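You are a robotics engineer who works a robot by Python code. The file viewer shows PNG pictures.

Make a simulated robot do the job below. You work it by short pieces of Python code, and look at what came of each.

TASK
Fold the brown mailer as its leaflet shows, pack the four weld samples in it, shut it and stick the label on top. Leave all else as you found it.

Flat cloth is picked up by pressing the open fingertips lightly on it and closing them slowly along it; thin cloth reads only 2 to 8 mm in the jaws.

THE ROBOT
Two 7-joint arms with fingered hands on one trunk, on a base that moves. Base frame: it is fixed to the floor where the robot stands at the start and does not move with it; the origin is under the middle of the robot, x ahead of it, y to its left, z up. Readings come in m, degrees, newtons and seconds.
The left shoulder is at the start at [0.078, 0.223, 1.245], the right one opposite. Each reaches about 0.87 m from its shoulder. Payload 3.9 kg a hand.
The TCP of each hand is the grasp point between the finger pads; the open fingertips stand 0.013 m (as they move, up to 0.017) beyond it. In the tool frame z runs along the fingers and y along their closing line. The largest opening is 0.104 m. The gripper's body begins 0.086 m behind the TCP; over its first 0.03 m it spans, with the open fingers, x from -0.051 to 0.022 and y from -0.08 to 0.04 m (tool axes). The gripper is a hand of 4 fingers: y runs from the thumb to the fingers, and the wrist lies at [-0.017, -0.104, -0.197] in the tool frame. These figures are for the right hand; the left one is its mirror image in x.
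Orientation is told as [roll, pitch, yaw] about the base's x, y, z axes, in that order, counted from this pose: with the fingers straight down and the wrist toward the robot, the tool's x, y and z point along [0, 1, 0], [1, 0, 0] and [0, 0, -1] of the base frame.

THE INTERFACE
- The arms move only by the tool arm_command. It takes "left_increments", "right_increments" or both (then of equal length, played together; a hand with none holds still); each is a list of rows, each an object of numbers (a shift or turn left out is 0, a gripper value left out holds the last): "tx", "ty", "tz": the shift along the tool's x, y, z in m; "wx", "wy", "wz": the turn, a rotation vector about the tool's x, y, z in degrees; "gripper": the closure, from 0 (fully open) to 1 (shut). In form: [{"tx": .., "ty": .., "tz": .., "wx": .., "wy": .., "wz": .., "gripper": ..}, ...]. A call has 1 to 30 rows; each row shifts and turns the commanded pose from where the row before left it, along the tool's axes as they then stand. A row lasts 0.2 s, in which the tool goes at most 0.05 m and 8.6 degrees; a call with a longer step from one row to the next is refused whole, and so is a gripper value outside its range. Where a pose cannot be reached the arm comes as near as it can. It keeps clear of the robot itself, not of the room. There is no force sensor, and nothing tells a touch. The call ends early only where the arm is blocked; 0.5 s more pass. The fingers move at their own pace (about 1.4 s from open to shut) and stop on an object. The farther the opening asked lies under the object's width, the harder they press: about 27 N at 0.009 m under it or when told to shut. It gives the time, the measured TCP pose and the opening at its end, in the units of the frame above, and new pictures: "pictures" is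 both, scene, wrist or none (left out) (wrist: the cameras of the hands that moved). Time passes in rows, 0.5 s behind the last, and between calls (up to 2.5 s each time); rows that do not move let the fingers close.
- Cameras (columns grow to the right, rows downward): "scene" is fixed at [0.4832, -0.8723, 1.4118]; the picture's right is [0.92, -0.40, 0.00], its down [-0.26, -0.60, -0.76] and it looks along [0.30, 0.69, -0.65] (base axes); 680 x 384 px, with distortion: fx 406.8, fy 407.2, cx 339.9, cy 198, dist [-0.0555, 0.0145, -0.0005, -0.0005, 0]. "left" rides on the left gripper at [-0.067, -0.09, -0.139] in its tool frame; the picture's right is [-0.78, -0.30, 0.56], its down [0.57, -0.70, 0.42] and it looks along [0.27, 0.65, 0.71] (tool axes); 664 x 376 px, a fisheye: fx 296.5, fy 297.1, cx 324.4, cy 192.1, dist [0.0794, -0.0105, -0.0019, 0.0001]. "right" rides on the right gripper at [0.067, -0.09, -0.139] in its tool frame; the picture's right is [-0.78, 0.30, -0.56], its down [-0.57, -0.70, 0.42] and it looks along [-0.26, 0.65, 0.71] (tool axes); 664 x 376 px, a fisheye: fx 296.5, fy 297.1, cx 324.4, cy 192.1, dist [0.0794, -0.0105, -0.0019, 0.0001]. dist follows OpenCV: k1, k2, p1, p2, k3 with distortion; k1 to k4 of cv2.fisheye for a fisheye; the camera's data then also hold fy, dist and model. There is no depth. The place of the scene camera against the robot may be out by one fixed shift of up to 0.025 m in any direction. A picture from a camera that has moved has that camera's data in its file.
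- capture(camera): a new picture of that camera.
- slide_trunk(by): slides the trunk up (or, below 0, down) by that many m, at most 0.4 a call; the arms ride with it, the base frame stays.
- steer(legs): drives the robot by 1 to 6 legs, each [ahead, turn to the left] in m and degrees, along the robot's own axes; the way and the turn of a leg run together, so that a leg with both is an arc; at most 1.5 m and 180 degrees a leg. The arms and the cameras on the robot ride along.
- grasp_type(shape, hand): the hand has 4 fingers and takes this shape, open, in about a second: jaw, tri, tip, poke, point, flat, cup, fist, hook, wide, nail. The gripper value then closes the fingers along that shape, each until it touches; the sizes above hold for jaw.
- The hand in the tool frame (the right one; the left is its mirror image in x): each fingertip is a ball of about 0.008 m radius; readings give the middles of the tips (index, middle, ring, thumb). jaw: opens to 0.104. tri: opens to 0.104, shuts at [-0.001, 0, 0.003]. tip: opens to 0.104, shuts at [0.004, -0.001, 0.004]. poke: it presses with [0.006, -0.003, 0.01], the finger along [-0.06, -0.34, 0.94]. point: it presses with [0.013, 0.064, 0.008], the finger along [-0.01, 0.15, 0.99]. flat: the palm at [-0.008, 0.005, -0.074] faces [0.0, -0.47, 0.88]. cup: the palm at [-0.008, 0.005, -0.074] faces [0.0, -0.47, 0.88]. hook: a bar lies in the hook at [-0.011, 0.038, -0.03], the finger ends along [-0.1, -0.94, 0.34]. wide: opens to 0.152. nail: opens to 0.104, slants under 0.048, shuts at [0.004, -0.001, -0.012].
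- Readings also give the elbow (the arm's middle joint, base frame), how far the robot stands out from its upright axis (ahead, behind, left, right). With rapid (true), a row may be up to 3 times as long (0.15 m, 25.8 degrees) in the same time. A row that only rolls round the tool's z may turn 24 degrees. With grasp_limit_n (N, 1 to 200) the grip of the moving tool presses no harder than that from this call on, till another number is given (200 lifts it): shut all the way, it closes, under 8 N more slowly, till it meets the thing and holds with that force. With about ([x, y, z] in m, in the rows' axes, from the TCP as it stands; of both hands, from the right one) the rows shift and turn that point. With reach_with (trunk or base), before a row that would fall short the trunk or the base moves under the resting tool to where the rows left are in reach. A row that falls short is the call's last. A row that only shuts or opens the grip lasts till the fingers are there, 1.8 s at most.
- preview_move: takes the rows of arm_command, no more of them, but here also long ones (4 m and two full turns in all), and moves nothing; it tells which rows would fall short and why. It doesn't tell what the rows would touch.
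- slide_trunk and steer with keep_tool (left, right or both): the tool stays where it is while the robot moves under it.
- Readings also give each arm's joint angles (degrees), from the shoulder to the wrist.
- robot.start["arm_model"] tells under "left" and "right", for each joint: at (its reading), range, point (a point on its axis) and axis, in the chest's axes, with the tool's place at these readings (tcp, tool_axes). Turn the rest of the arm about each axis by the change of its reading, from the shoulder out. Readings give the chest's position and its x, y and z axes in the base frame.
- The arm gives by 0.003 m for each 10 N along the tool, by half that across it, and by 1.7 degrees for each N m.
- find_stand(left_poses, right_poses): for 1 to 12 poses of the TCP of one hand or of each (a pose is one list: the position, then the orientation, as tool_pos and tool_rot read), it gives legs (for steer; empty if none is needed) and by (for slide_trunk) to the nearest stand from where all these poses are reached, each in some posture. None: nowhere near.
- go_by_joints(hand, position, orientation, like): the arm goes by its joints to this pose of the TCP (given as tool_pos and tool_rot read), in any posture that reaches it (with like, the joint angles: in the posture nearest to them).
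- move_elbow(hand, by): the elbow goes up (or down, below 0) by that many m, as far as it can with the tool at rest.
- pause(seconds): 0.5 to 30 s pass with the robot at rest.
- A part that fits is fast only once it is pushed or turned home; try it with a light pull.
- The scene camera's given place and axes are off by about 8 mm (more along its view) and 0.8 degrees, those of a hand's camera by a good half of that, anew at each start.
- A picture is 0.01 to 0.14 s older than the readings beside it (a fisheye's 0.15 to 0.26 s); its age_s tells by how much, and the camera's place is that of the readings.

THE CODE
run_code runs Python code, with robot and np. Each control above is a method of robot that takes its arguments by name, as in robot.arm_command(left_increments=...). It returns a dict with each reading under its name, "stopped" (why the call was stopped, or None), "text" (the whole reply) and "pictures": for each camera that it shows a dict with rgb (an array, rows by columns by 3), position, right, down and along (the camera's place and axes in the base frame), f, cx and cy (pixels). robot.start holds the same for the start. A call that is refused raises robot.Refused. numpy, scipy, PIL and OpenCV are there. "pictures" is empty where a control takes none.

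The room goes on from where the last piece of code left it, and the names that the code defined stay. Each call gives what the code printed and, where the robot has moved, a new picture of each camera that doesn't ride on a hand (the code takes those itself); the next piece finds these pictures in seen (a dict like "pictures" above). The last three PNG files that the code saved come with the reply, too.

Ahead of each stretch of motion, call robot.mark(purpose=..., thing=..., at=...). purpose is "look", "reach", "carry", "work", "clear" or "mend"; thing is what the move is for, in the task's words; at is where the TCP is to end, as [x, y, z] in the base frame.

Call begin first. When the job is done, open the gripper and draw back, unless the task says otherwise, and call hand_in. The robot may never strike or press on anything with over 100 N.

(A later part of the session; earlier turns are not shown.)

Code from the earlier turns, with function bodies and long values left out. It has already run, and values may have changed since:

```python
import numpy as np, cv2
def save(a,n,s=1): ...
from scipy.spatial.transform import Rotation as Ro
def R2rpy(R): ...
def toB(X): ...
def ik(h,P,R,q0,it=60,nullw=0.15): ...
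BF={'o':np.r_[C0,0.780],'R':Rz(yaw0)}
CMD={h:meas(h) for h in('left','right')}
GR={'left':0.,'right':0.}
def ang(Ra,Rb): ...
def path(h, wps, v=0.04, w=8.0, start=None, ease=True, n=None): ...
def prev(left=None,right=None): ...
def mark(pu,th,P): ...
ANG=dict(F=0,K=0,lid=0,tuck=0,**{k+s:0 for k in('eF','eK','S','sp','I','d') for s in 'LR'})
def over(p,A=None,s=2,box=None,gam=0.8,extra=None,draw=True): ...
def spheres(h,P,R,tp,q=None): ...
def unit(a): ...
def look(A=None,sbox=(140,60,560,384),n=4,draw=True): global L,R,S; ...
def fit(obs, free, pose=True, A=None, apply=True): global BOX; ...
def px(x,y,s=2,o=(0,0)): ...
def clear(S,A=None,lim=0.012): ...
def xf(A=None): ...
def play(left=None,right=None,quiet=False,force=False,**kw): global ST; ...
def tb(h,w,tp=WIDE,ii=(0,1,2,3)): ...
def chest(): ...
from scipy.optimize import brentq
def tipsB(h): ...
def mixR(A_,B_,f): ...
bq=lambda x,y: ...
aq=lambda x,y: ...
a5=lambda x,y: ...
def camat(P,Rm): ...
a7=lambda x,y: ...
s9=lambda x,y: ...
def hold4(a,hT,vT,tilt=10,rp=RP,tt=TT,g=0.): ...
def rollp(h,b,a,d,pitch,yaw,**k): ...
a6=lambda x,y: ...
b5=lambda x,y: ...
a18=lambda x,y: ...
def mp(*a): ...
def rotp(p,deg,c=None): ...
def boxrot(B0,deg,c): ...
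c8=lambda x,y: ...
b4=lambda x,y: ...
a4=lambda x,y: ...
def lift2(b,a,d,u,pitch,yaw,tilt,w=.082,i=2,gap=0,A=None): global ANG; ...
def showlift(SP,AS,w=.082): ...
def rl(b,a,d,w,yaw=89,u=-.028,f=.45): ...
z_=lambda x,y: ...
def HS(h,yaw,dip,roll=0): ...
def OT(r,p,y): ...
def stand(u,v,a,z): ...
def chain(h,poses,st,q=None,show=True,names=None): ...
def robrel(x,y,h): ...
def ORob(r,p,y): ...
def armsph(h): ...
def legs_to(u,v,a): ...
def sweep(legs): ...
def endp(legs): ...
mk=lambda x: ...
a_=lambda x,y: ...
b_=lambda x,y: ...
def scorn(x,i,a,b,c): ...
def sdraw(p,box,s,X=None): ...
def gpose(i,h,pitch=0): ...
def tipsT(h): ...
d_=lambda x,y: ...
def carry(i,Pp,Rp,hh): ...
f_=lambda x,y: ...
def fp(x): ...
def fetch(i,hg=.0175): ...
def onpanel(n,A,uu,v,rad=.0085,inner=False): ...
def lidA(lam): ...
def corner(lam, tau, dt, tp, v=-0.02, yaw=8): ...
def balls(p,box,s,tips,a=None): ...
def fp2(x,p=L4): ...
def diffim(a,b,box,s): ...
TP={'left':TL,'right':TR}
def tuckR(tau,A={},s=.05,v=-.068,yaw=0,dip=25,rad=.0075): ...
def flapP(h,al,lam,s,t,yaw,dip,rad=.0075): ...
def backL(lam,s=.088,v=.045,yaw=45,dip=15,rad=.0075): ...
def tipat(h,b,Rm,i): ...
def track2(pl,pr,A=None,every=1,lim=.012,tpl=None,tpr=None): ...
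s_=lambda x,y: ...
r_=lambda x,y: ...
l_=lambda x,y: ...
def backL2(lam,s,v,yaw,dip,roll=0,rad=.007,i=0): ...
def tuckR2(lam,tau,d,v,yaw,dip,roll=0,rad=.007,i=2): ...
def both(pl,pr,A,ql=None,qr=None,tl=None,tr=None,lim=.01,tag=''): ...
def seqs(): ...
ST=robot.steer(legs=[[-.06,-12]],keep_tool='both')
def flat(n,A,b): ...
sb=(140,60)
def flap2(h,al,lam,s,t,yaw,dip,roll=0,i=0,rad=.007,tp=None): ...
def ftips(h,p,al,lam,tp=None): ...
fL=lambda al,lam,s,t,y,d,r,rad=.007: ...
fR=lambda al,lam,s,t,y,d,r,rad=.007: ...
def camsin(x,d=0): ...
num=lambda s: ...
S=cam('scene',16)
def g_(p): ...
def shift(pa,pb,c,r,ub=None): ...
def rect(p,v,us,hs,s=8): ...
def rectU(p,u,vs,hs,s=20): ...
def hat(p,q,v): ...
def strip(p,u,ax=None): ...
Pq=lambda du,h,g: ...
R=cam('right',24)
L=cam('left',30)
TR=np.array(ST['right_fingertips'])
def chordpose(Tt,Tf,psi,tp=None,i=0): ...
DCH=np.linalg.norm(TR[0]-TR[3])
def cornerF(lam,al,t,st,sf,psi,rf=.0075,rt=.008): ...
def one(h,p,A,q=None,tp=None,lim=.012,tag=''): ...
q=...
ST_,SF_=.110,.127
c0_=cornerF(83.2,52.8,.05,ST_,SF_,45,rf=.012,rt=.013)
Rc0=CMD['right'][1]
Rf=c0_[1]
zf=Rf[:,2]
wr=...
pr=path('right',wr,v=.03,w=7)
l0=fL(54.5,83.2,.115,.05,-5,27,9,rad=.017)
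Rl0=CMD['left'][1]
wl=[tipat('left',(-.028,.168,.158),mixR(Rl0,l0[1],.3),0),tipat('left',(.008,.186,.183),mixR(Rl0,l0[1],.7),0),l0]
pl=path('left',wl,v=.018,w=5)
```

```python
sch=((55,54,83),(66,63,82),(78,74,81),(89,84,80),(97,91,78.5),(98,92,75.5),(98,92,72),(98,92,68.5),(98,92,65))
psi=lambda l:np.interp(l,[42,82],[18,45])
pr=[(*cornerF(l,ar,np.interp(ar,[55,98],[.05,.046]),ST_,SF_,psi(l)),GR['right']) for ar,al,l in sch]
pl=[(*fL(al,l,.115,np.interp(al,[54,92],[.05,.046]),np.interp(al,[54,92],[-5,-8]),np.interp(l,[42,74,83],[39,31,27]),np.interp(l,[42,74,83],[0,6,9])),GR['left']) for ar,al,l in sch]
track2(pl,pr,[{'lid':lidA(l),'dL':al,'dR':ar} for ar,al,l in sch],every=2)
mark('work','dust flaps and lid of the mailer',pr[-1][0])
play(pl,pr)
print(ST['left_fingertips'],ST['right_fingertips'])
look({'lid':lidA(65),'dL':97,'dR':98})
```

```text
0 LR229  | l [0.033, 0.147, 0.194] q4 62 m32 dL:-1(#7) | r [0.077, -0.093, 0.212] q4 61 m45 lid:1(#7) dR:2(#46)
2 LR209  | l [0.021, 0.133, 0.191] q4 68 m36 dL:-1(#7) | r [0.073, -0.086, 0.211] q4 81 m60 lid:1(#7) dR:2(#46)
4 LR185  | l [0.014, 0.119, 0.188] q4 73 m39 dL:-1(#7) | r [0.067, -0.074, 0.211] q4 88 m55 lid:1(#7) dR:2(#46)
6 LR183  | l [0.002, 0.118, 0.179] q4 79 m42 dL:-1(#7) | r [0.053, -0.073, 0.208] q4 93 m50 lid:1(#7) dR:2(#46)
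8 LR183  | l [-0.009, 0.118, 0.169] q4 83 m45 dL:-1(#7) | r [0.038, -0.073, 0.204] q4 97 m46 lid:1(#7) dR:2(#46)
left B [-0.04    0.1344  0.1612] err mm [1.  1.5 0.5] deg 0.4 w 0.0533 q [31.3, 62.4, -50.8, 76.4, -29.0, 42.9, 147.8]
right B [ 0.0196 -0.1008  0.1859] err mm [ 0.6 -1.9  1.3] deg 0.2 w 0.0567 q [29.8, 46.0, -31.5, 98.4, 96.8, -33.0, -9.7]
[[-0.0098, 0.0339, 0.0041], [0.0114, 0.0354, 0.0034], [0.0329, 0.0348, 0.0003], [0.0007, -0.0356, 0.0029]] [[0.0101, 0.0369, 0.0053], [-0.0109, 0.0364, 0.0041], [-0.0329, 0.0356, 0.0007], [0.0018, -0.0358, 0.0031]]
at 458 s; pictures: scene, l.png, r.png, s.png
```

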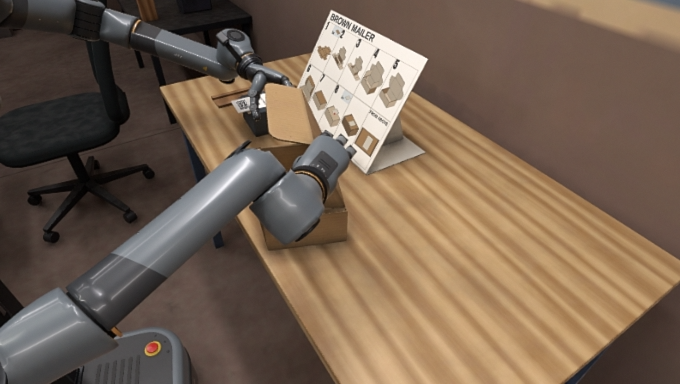

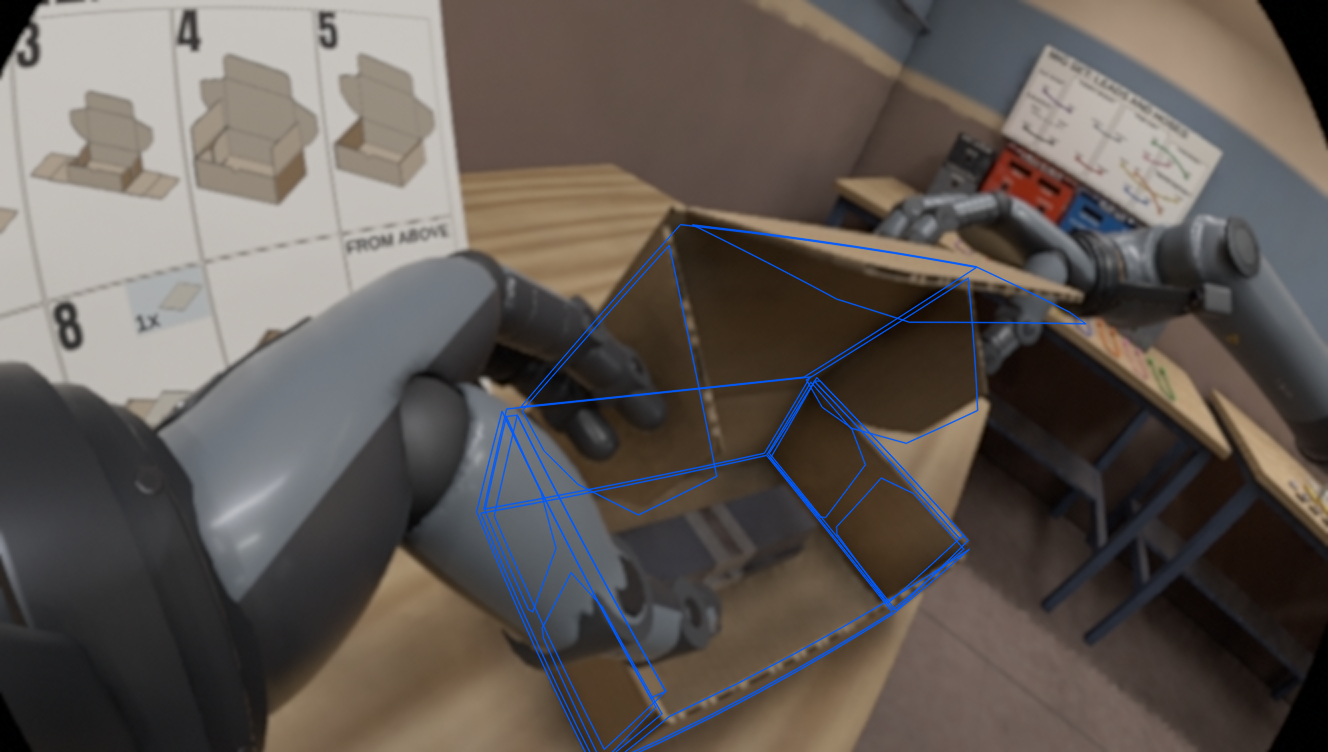

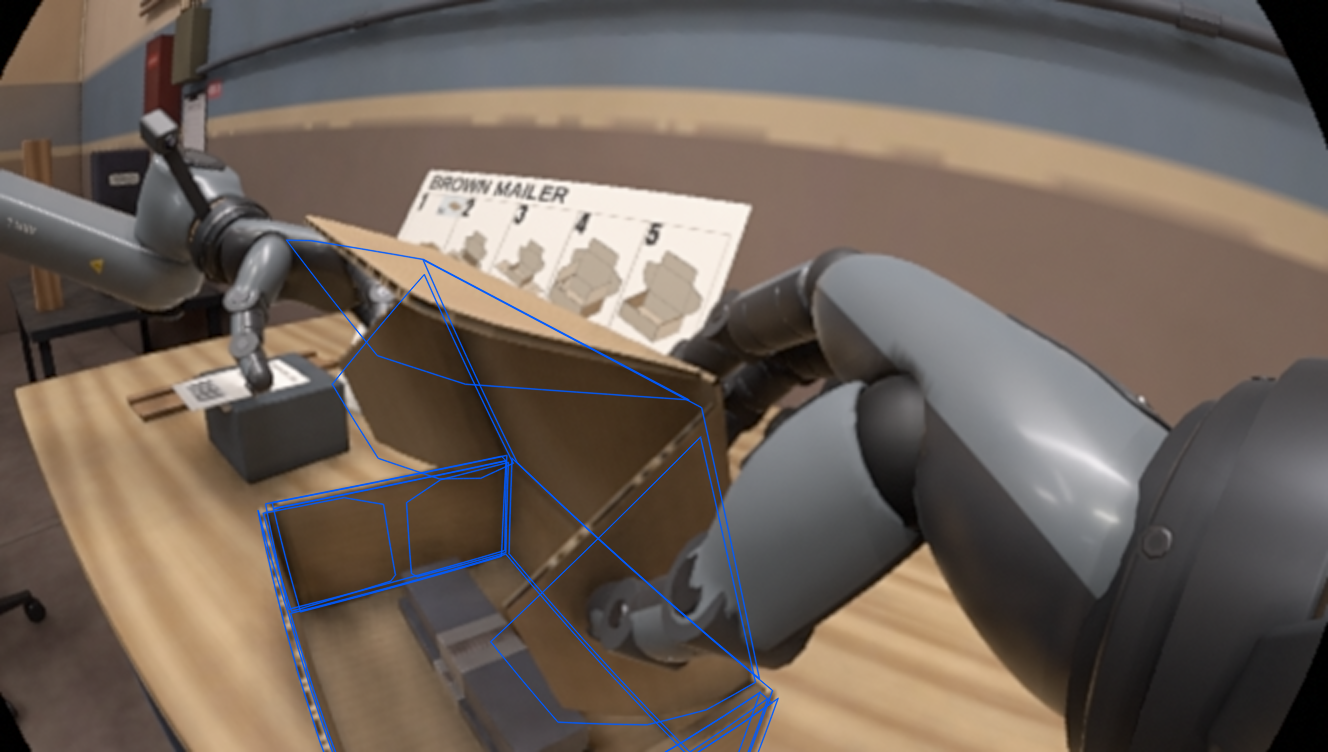

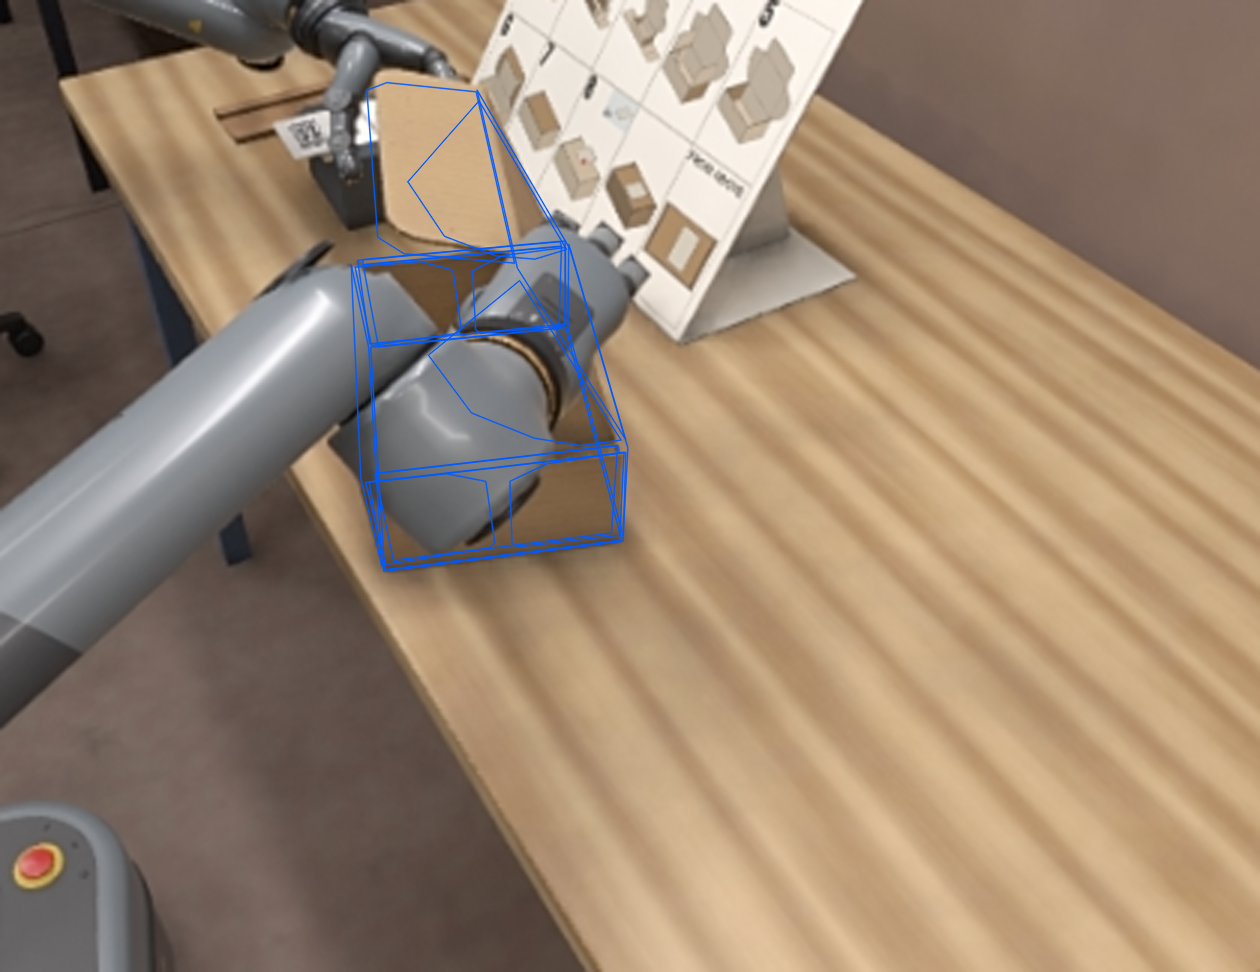

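```python
obs=[(L,px(679,205),'lid',.316,.112),(L,px(722,456),'dL',.282,.186),(L,px(987,398),'dR',.282,-.186),(L,px(918,433),'dR',.228,-.186),(L,px(1083,297),'tuck',.388,-.098),
(R,px(339,367),'dL',.282,.186),(R,px(378,444),'dL',.228,.186),(R,px(722,378),'lid',.316,-.112),(R,px(505,608),'dR',.282,-.186),(R,px(306,217),'tuck',.388,.098),
(S,px(487,88,3,sb),'lid',.316,.112,0),(S,px(627,540,3,sb),'SR',.081,-.1235,0),(S,px(386,571,3,sb),'SR',-.081,-.1235,0),(S,px(349,269,3,sb),'F',-.162,.119),
(L,px(968,548),'F',-.162,-.119),(R,px(260,512),'F',-.162,.119),(R,px(505,555),'floor',.0785,.115,.003),(L,px(768,455),'floor',.0785,-.115,.003)]
ANG.update(dL=97,dR=97,lid=22)
fit(obs,['lid','dL','dR','tuck','K'])
print(180-ANG['K']-ANG['lid'],flat('dL',{},tipsB('left')[0]),flat('dR',{},tipsB('right')[3]),flat('lid',{},tipsB('right')[0]))
save(over(R),'r.png')
```

```text
box [ -0.0536   0.2082 -21.7748] {'lid': 17.9, 'dL': 95.8, 'dR': 97.4, 'tuck': 54.2, 'K': 92.2} res [-2.  -1.2  0.7 -1.6 -1.7 -1.9 -1.8  1.2 -2.2 -1.4 -2.8 -0.5 -2.9  0.9  1.2  4.3 -2.3  2.4  1.7  1.   0.3 -2.1 -1.   0.7 -0.5  0.7  0.5 -1.2 -0.4  0.  -1.2
 -0.3  0.7  1.5 -3.2  0.6]
69.83052633996972 [ 0.2712  0.1606 -0.0111] [ 0.2698 -0.1615 -0.0084] [ 0.2884 -0.0734 -0.0022]
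at 458 s; pictures: r.png
```

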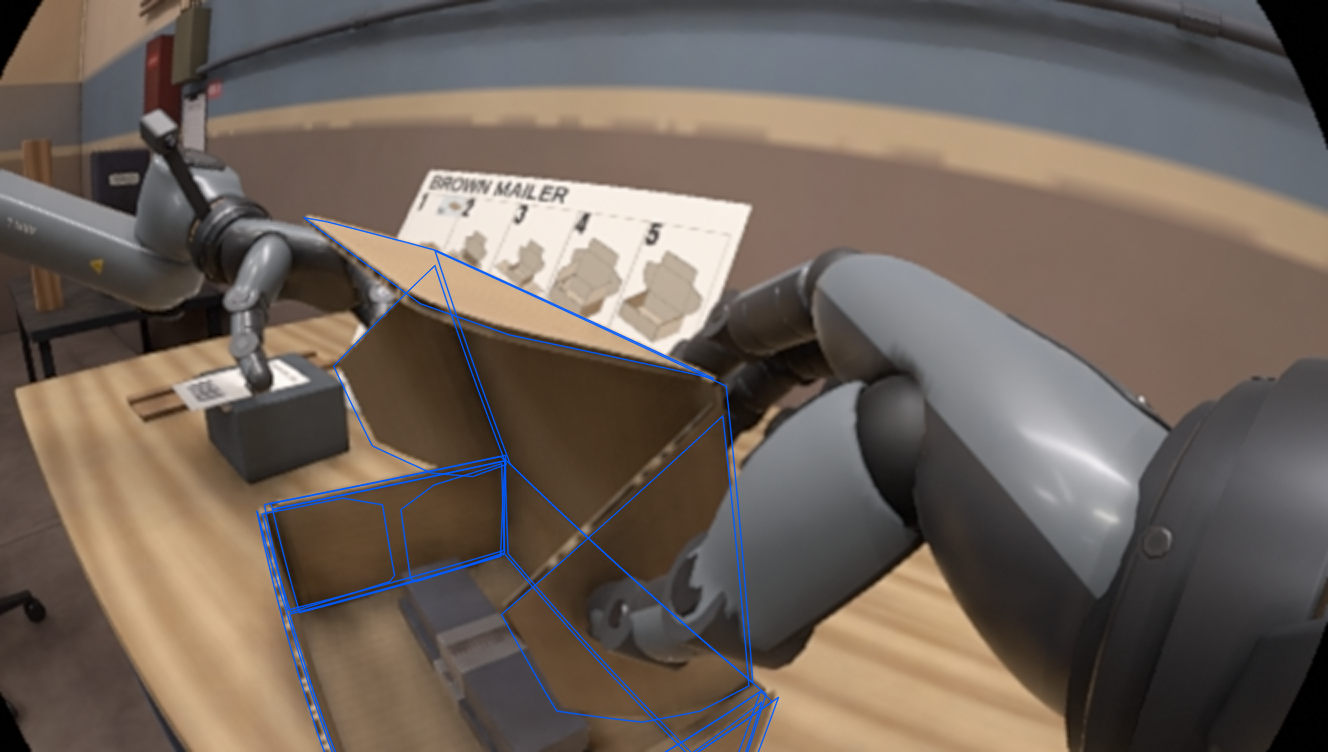

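```python
ANG['K']=92
sch=[(98,92,l) for l in(65,62,58.5,55,51.5,48,45,43)]
pr=[(*cornerF(l,ar,.046,ST_,SF_,psi(l-2),rf=.0065),GR['right']) for ar,al,l in sch]
pl=[(*fL(al,l+2,.114,.046,-8,np.interp(l,[42,67],[39,33]),np.interp(l,[42,67],[0,4.3])),GR['left']) for ar,al,l in sch]
print(np.round(toB(pl[0][0])-toB(CMD['left'][0]),4),np.round(toB(pr[0][0])-toB(CMD['right'][0]),4))
track2(pl,pr,[{'lid':lidA(l),'dL':al,'dR':ar} for ar,al,l in sch],every=3,lim=.018)
mark('work','lid of the mailer: lower it with the dust flaps inside',pr[-1][0])
play(pl,pr)
print(ST['left_fingertips'],ST['right_fingertips'])
look({'lid':lidA(45),'dL':97,'dR':98})
```

```text
[-0.0017 -0.0004  0.0024] [-0.0041  0.0007 -0.0001]
0 LR181  | l [-0.009, 0.118, 0.171] q4 79 m26 dL:-1(#7) | r [0.033, -0.072, 0.203] q4 98 m45 lid:0(#7) tuck:15(#5) dR:2(#46)
3 LR181  | l [-0.023, 0.118, 0.154] q4 86 m36 dL:-1(#7) | r [0.013, -0.072, 0.194] q4 101 m42 lid:0(#7) tuck:16(#5) dR:2(#46)
6 LR181  | l [-0.034, 0.118, 0.136] q4 91 m43 dL:-1(#7) | r [-0.005, -0.072, 0.181] q4 100 m43 lid:0(#7) tuck:17(#5) dR:2(#46)
7 LR181  | l [-0.036, 0.118, 0.132] q4 92 m45 dL:-1(#7) | r [-0.008, -0.072, 0.178] q4 99 m44 lid:0(#7) tuck:18(#5) dR:2(#46)
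left B [-0.0674  0.1344  0.1266] err mm [ 1.5  2.2 -0.2] deg 0.2 w 0.0537 q [28.1, 67.4, -53.4, 84.1, -33.4, 34.8, 151.2]
right B [-0.0165 -0.0984  0.1543] err mm [ 1.4 -0.6  1.4] deg 0.4 w 0.0565 q [18.2, 38.1, -22.1, 98.7, 109.1, -37.2, -47.2]
[[-0.0106, 0.0341, 0.0043], [0.0114, 0.0354, 0.0034], [0.0329, 0.0348, 0.0003], [0.0007, -0.0356, 0.0029]] [[0.0091, 0.0355, 0.0041], [-0.0109, 0.0364, 0.0041], [-0.0329, 0.0356, 0.0007], [0.0003, -0.0363, 0.0032]]
at 460 s; pictures: scene, l.png, r.png, s.png
```

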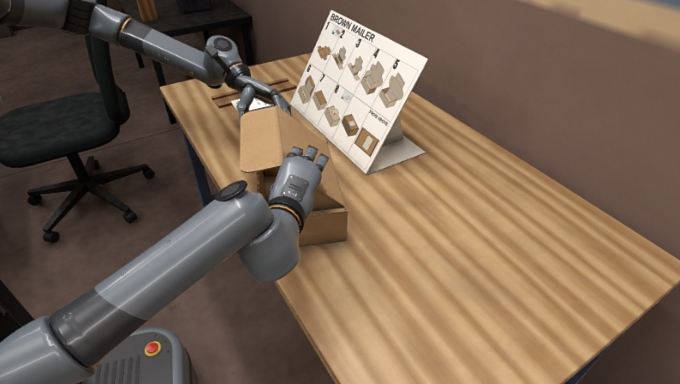

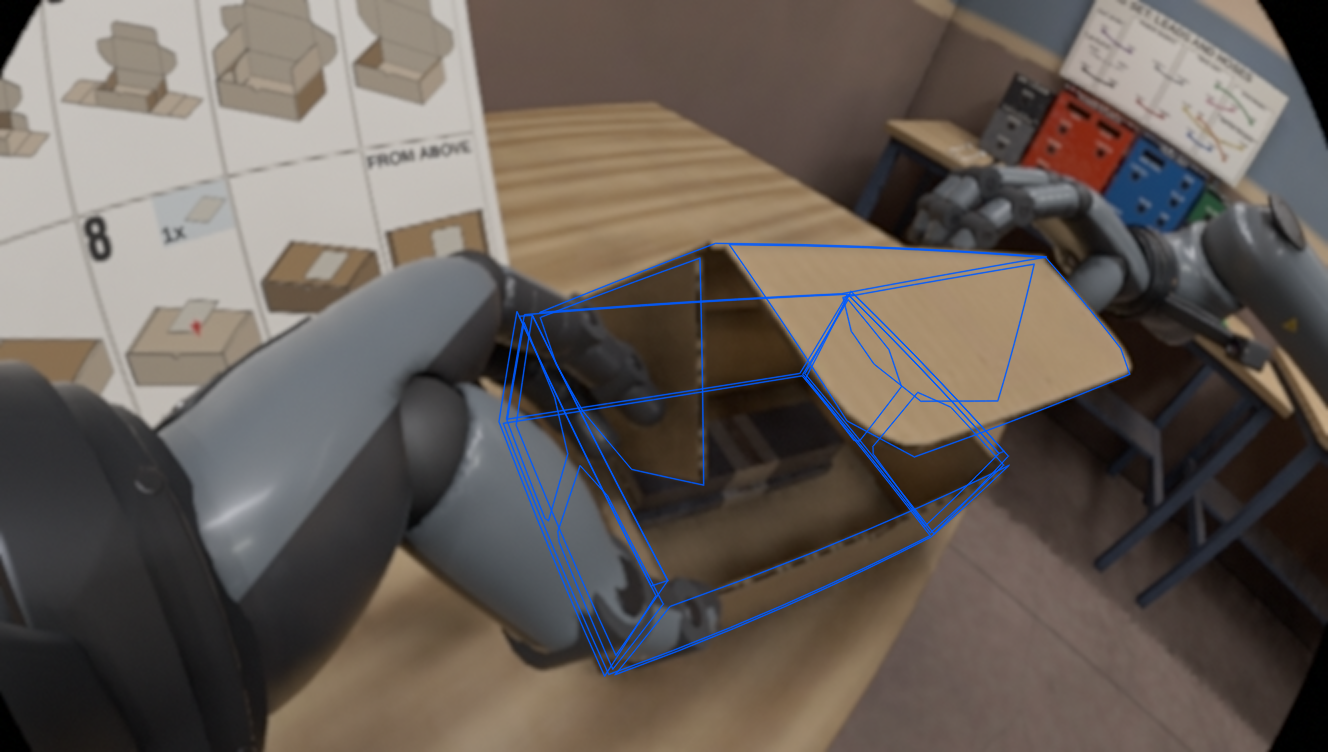

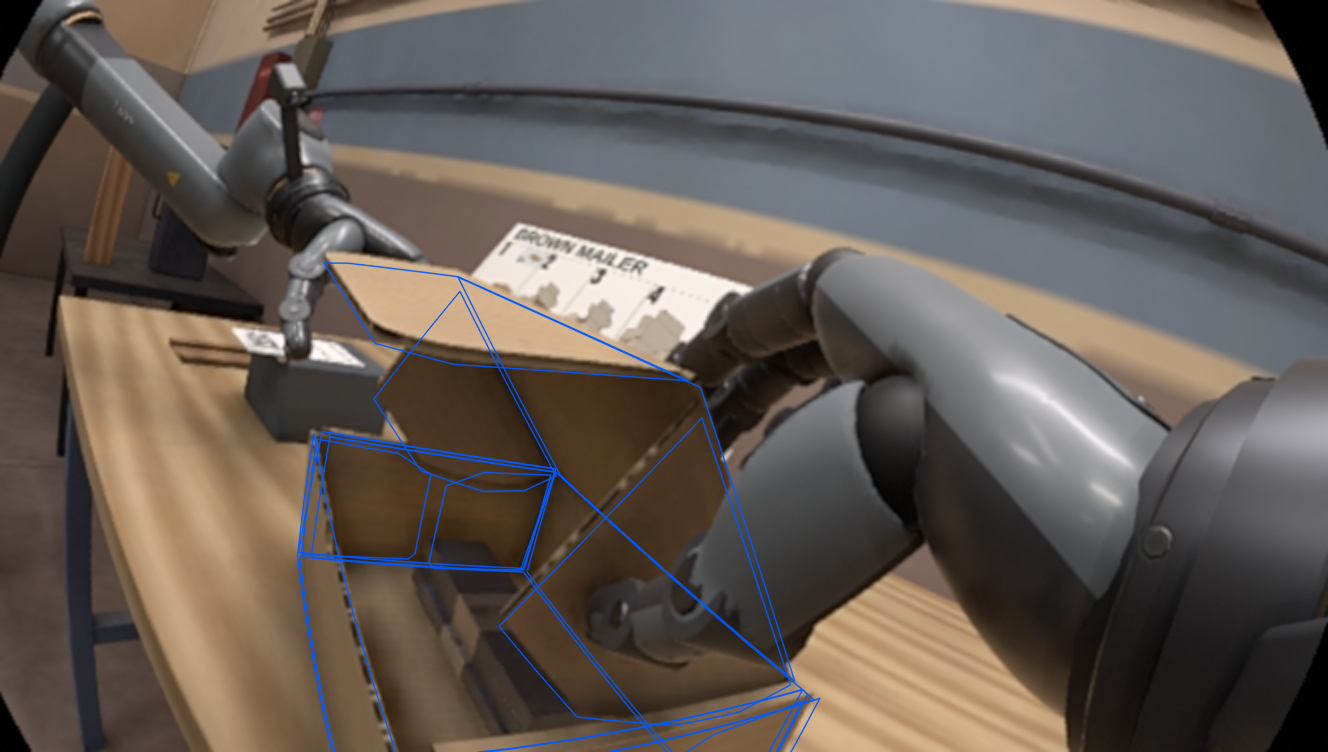

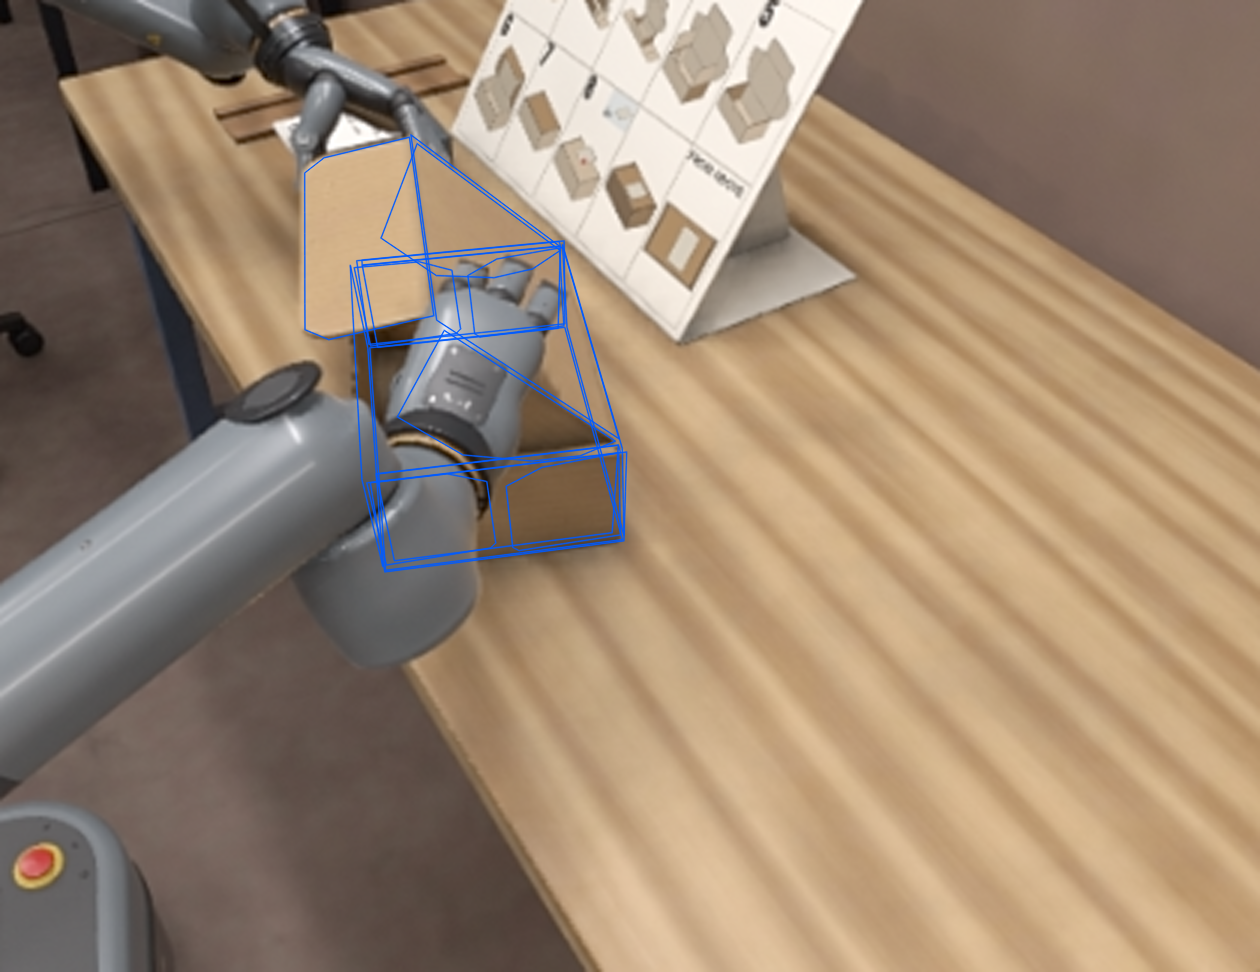

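```python
obs=[(L,px(712,244),'lid',.316,.112,0),(L,px(703,484),'dL',.282,.186),(L,px(1046,258),'lid',.316,-.112,0),(L,px(1131,373),'tuck',.39,-.094,0),
(R,px(381,392),'dL',.282,.186),(R,px(700,382),'lid',.316,-.112),(R,px(501,614),'dR',.282,-.186),(R,px(326,256),'tuck',.386,.1,0),(R,px(458,276),'lid',.316,.112,0),
(S,px(411,137,3,sb),'lid',.316,.112,0),(S,px(433,318,3,sb),'lid',.316,-.112,0),(S,px(625,540,3,sb),'SR',.081,-.1235,0),
(L,px(1008,466),'F',-.162,-.119),(R,px(313,438),'F',-.162,.119),(R,px(299,556),'floor',-.082,.1205,0),(L,px(932,535),'floor',-.082,-.1205,0)]
ANG.update(dL=97,dR=97,lid=43)
fit(obs,['lid','dL','dR','tuck','K','F'])
print(180-ANG['K']-ANG['lid'],flat('dL',{},tipsB('left')[0]),flat('dR',{},tipsB('right')[3]),flat('lid',{},tipsB('right')[0]))
print(tipsB('right'))
def swing(lam,sf,vf,phi,eps,ps,rf=.0065):
    Tf=onpanel('lid',{'lid':lidA(lam)},.162+sf,vf,rf);p,e=np.radians([phi,eps]);Tt=Tf+BF['R']@np.array([-np.cos(p)*np.cos(e),-np.sin(p)*np.cos(e),np.sin(e)])*DCH
    return chordpose(Tt,Tf,ps)
def cornerT(lam,tau,dt,vf=-.045,ps=0,rf=.0065,rt=.008,dv=-.0115):
    A={'lid':lidA(lam),'tuck':tau};Tt=onpanel('tuck',A,.316+dt,vf+dv,rt)
    df=brentq(lambda d:np.linalg.norm(onpanel('lid',A,.316-d,vf,rf)-Tt)-DCH,-.01,.12)
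    return chordpose(Tt,onpanel('lid',A,.316-df,vf,rf),ps),df
for lam,tau,dt in((40,53,.047),(39,65,.048),(38,78,.049),(36.5,91,.05),(35,103,.05),(28,103,.05),(23,98,.049)):
    p,df=cornerT(lam,tau,dt);X=xf({'lid':lidA(lam),'tuck':tau})['tuck'];tipo=X[0]@[.392,0,0]+X[1]
    q=one('right',p,{'lid':lidA(lam),'tuck':tau,'dR':90,'dL':90},q,tag='%g %g df%.3f tip %s'%(lam,tau,df,np.round(tipo[[0,2]],4)))
X=xf()['F'];print('front wall inner top',X[0]@[-.162,0,.003]+X[1])
```

```text
box [ -0.0526   0.2084 -21.5945] {'lid': 42.1, 'dL': 97.0, 'dR': 100.5, 'tuck': 54.5, 'K': 92.9, 'F': 86.0} res [ 1.  -2.6  0.6  0.9 -0.4 -2.2 -0.7 -2.3 -4.2  3.1 -1.2  2.8 -3.   1.   3.7  1.8  0.4 -0.4 -0.  -1.4  1.7 -0.2  0.2  0.3 -0.4 -0.3 -0.3 -2.1 -0.9  1.7 -2.6
  1.3]
45.03229415962341 [ 0.2751  0.155  -0.0107] [ 0.2713 -0.158  -0.0108] [ 0.2886 -0.0733 -0.004 ]
[[-0.008  -0.0733  0.1789]
 [ 0.0098 -0.0804  0.1733]
 [ 0.0282 -0.0918  0.1681]
 [-0.0353 -0.116   0.1273]]
40 53 df0.023 tip [-0.1163  0.1692] rpy [-1, 6, 1] [[-0.018, -0.045, 0.176], [-0.09, -0.056, 0.183]] [40, 18, -44, 105, 15, -102, 62] m12  lid:-1(#7) tuck:0(#46)
39 65 df0.023 tip [-0.1129  0.1507] rpy [0, -3, 1] [[-0.019, -0.045, 0.174], [-0.091, -0.057, 0.17]] [38, 24, -51, 110, 9, -95, 68] m19  lid:-1(#7) tuck:1(#46)
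38 78 df0.026 tip [-0.1051  0.1327] rpy [2, -11, 1] [[-0.019, -0.045, 0.17], [-0.089, -0.057, 0.156]] [35, 26, -55, 112, -2, -89, 72] m25  lid:-1(#7) tuck:1(#46)
36.5 91 df0.031 tip [-0.0939  0.1159] rpy [3, -19, 1] [[-0.017, -0.045, 0.165], [-0.085, -0.057, 0.141]] [30, 26, -57, 111, -13, -83, 74] m32  lid:-1(#7) tuck:0(#46)
35 103 df0.040 tip [-0.081   0.1034] rpy [3, -21, 1] [[-0.012, -0.045, 0.157], [-0.078, -0.057, 0.13]] [27, 25, -56, 109, -18, -79, 74] m34  lid:-1(#7) tuck:1(#46)
28 103 df0.040 tip [-0.0821  0.0841] rpy [4, -28, 1] [[-0.02, -0.045, 0.146], [-0.083, -0.057, 0.111]] [21, 24, -57, 107, -31, -71, 78] m36  lid:-1(#7) tuck:1(#46)
23 98 df0.037 tip [-0.0879  0.0719] rpy [5, -31, 1] [[-0.028, -0.045, 0.138], [-0.088, -0.057, 0.1]] [16, 23, -56, 106, -39, -67, 80] m38  F:7(#46) lid:-1(#20) tuck:1(#46)
front wall inner top [-0.0863  0.      0.0843]
at 460 s; pictures: none, as the robot has not moved
```

```python
ANG['K']=92.5
lo=[(*cornerF(l,98,.046,ST_,SF_,18,rf=.0065),GR['right']) for l in(41.5,39.5)]
sw=[swing(39.5,.127,-.074,76,-34,14),swing(39.5,.127,-.076,64,-10,10),swing(39.5,.128,-.074,54,12,6),swing(39.5,.129,-.062,32,17,3),swing(39.5,.130,-.050,14,13,1),cornerT(39.5,53,.047,rt=.0095)[0]]
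pr=lo+path('right',sw,v=.02,w=7.5,start=lo[-1])
ll=[(*fL(92,l+2,.114,.046,-8,39,0),GR['left']) for l in(41.5,39.5)]
Lw=(ll[-1][0]+BF['R']@[-.005,.045,.02],ll[-1][1])
pl=ll+path('left',[Lw],v=.012,start=ll[-1])
print(len(pr))
track2(pl,pr,{'lid':lidA(41),'dL':90,'dR':90,'tuck':53},lim=.009)
prev(pl,pr);
```

```text
19
0 LR181  | l [-0.038, 0.118, 0.129] q4 85 m25 dL:-3(#7) | r [-0.012, -0.072, 0.176] q4 97 m46 lid:1(#7) dR:-5(#46)
1 LR181  | l [-0.039, 0.118, 0.125] q4 87 m30 dL:-3(#7) | r [-0.015, -0.072, 0.172] q4 94 m49 lid:-4(#7) dR:-5(#46)
2 LR185  | l [-0.04, 0.123, 0.127] q4 88 m34 dL:2(#7) | r [-0.014, -0.072, 0.172] q4 94 m49 lid:-3(#7) dR:-1(#46)
3 LR195  | l [-0.041, 0.132, 0.131] q4 89 m37  | r [-0.014, -0.073, 0.172] q4 92 m51 lid:-3(#7) dR:7(#46)
4 LR202  | l [-0.042, 0.141, 0.135] q4 89 m40  | r [-0.015, -0.073, 0.172] q4 90 m53 lid:-4(#7)
5 LR210  | l [-0.043, 0.15, 0.139] q4 89 m42  | r [-0.014, -0.073, 0.172] q4 96 m47 lid:-3(#7)
6 LR219  | l [-0.044, 0.159, 0.143] q4 89 m44  | r [-0.014, -0.073, 0.172] q4 101 m42 lid:-4(#7)
7 LR225  | l [-0.044, 0.163, 0.145] q4 89 m45  | r [-0.015, -0.075, 0.172] q4 105 m38 lid:-4(#7)
8 LR226  | r [-0.015, -0.076, 0.172] q4 106 m37 lid:-4(#7)
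9 LR226  | r [-0.014, -0.075, 0.173] q4 106 m37 lid:-3(#7)
10 LR224  | r [-0.015, -0.075, 0.173] q4 105 m38 lid:-3(#7)
11 LR220  | r [-0.015, -0.074, 0.172] q4 103 m37 lid:-4(#7)
12 LR219  | r [-0.015, -0.071, 0.173] q4 104 m36 lid:-3(#7)
13 LR215  | r [-0.015, -0.066, 0.173] q4 105 m34 lid:-3(#7) tuck:6(#46)
14 LR211  | r [-0.016, -0.062, 0.173] q4 104 m32 lid:-4(#7) tuck:8(#46)
15 LR207  | r [-0.016, -0.057, 0.173] q4 106 m32 lid:-4(#7) tuck:8(#46)
16 LR202  | r [-0.017, -0.052, 0.174] q4 107 m30 lid:-4(#7) tuck:7(#46)
17 LR198  | r [-0.018, -0.047, 0.175] q4 109 m30 lid:-4(#7) tuck:3(#46)
18 LR196  | r [-0.018, -0.045, 0.175] q4 111 m30 lid:-4(#7) tuck:0(#46)
19 rows: every row is in reach
left fingertips at the last pose, as now bent (base frame): [[0.673, -0.051, 0.925], [0.678, -0.038, 0.91], [0.683, -0.023, 0.894], [0.609, -0.02, 0.919]]
right fingertips at the last pose, as now bent (base frame): [[0.654, -0.26, 0.955], [0.65, -0.28, 0.955], [0.646, -0.302, 0.959], [0.581, -0.255, 0.964]]
at 460 s; pictures: scene
```

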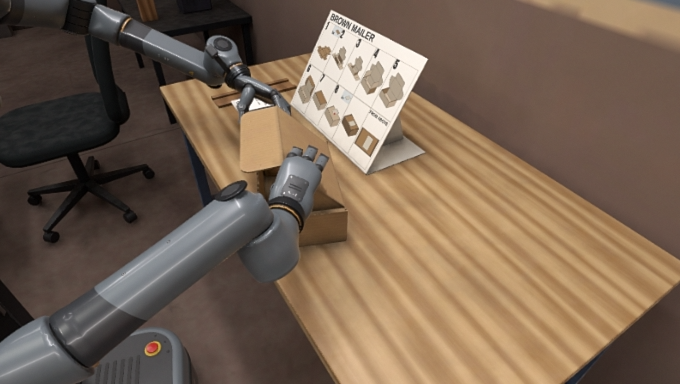

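```python
mark('reach','tuck flap of the lid, holding the lid down',pr[-1][0])
play(pl,pr)
print(tipsB('right'),ST['right_fingertips'])
look({'lid':lidA(41),'dL':90,'dR':90,'tuck':54})
```

```text
left B [-0.0769  0.1764  0.1412] err mm [ 0.4 -0.7  1.4] deg 0.4 w 0.0536 q [25.8, 71.2, -50.5, 82.7, -30.0, 40.0, 148.2]
right B [-0.0529 -0.0542  0.1814] err mm [ 0.7  1.2 -1.6] deg 0.4 w 0.057 q [57.7, 36.7, -63.3, 109.8, 37.0, -92.1, 81.5]
[[-0.0181 -0.0447  0.1735]
 [-0.0168 -0.0649  0.1741]
 [-0.0171 -0.0867  0.1775]
 [-0.0893 -0.0543  0.182 ]] [[0.0091, 0.0355, 0.0041], [-0.0111, 0.0365, 0.0037], [-0.0329, 0.0356, 0.0007], [0.0003, -0.0363, 0.0032]]
at 465 s; pictures: scene, l.png, r.png, s.png
```

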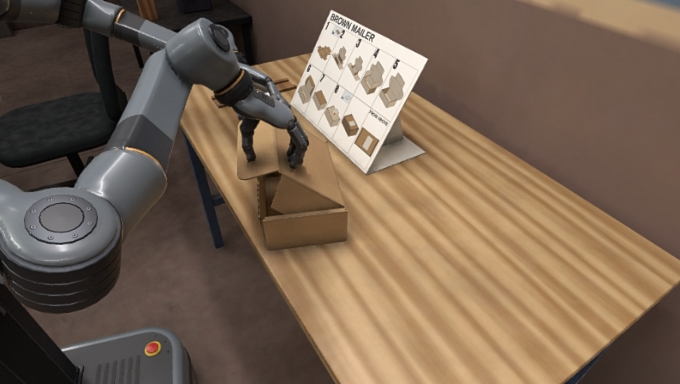

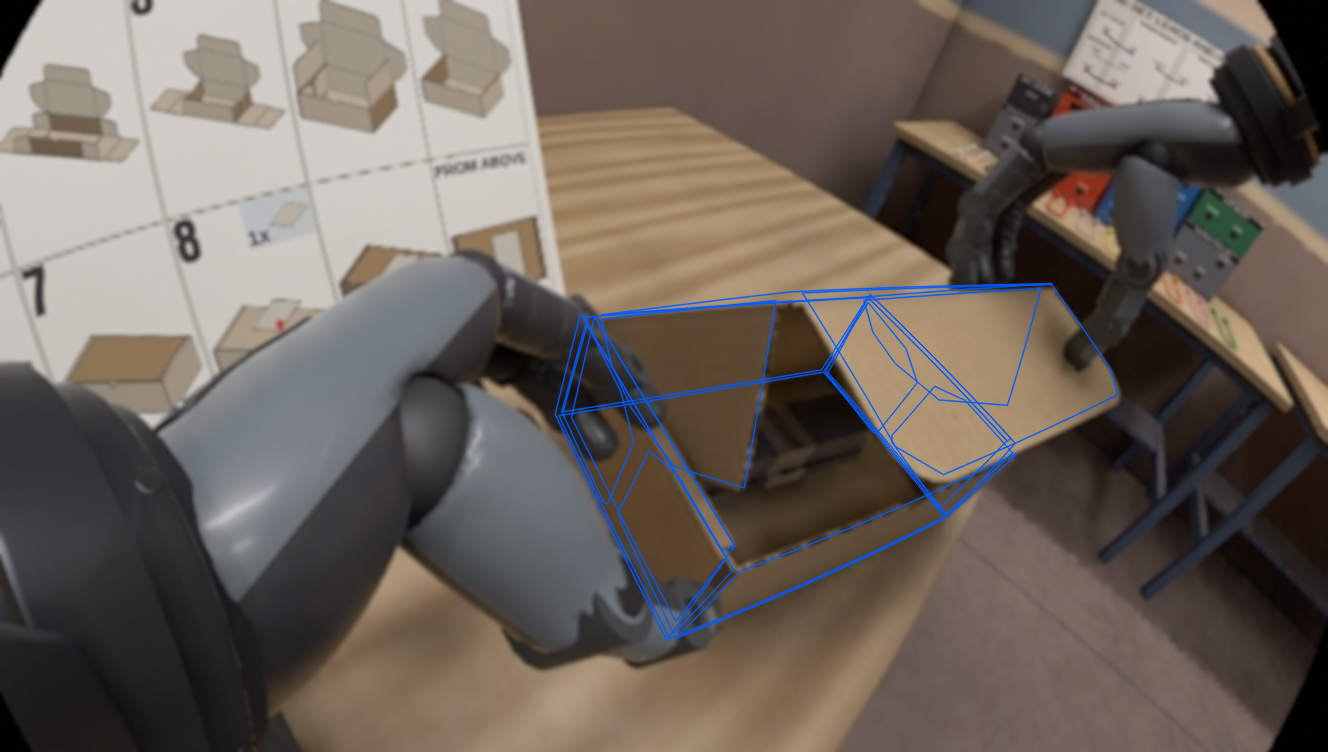

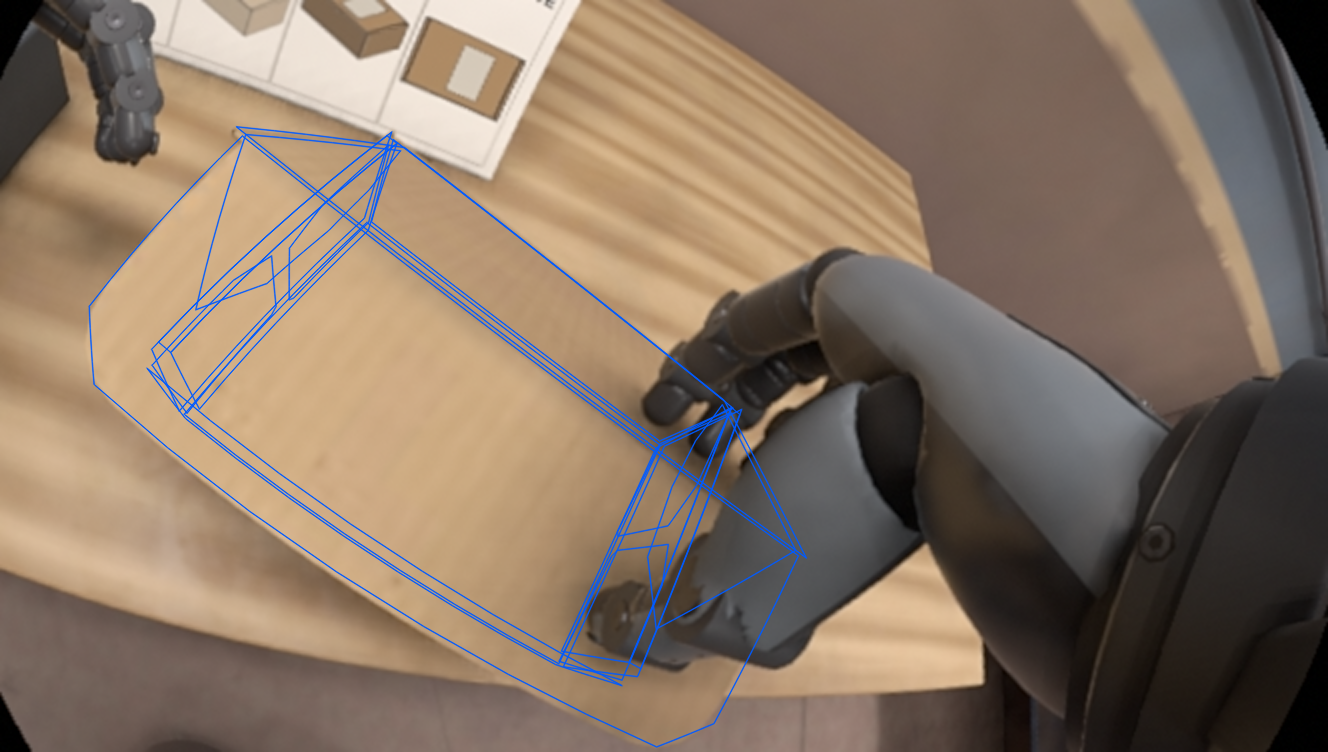

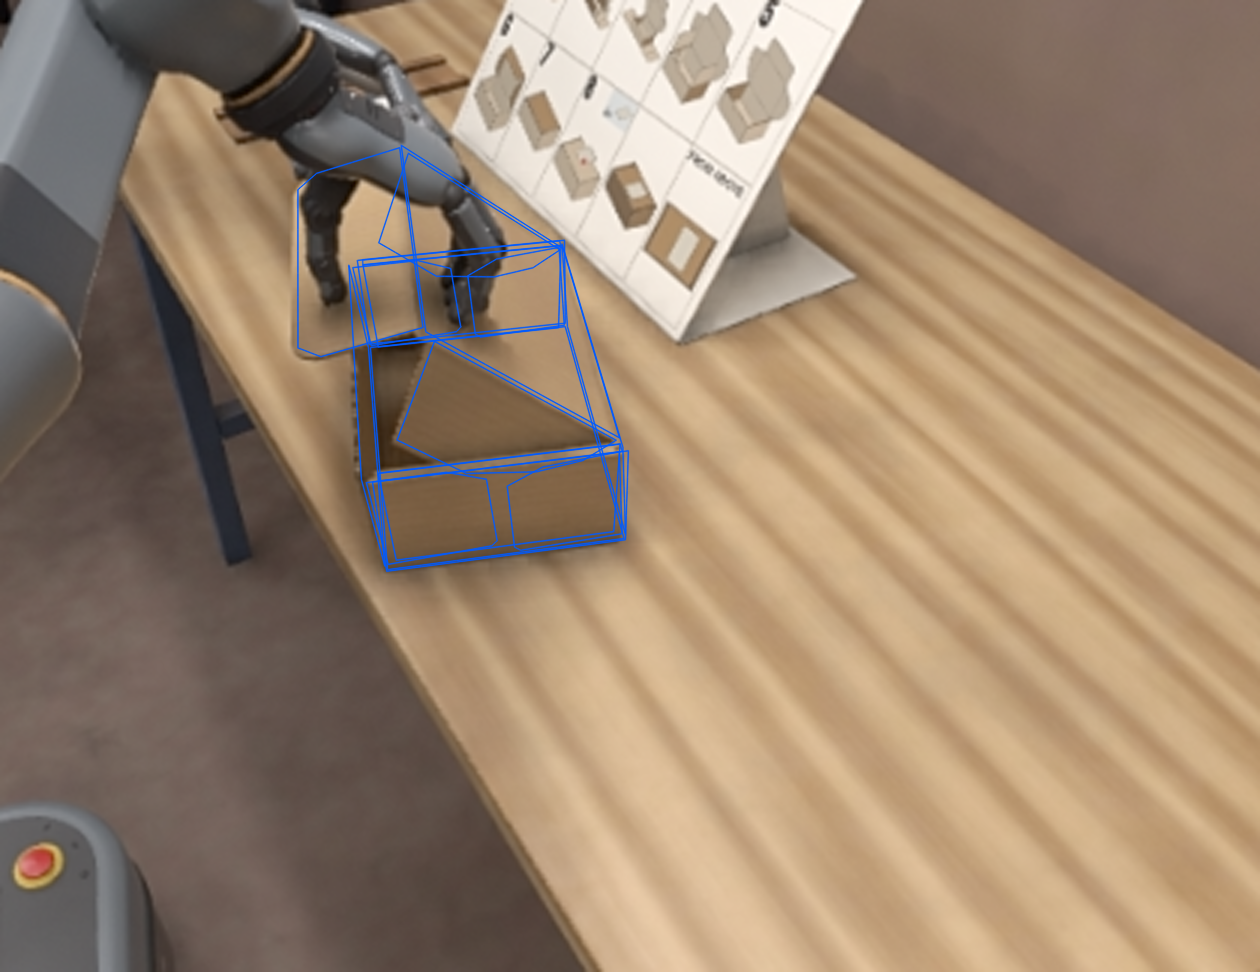

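```python
ANG['K']=91.5
tk=((39.3,60,.047),(38.8,68,.048),(38.3,76,.049),(37.6,84,.05),(36.8,92,.05),(36,99,.05),(35.2,105,.05),(34.5,109,.05))
pr=[(*cornerT(l,t,d,rf=.007,rt=.0075)[0],GR['right']) for l,t,d in tk]
print(np.round(toB(pr[0][0])-toB(CMD['right'][0]),4),ang(pr[0][1],CMD['right'][1]),[round(ang(a[1],b[1]),1) for a,b in zip(pr,pr[1:])])
mark('work','tuck flap of the lid: curl it in',pr[-1][0])
play(None,pr)
print(tipsB('right'),ST['right_fingertips'])
look({'lid':lidA(35),'dL':90,'dR':90,'tuck':105})
```

```text
[ 0.0019 -0.0001 -0.0045] 5.963858585742838 [np.float64(5.9), np.float64(5.6), np.float64(5.3), np.float64(3.1), np.float64(1.7), np.float64(0.7), np.float64(0.2)]
left B [-0.0787  0.1761  0.1403] err mm [-1.3 -1.   0.5] deg 0.5 w 0.0536 q [25.8, 71.3, -50.5, 82.7, -30.0, 40.0, 148.3]
right B [-0.0412 -0.0543  0.1448] err mm [-2.1  1.4  1.4] deg 0.3 w 0.0565 q [50.4, 40.5, -78.6, 112.0, -3.0, -80.0, 98.7]
[[-0.007  -0.0442  0.1545]
 [-0.0054 -0.0643  0.1537]
 [-0.0064 -0.0864  0.1554]
 [-0.0753 -0.0552  0.1278]] [[0.0091, 0.0355, 0.0041], [-0.011, 0.0363, 0.0041], [-0.0329, 0.0356, 0.0007], [-0.0003, -0.038, 0.0033]]
at 467 s; pictures: scene, l.png, r.png, s.png
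```

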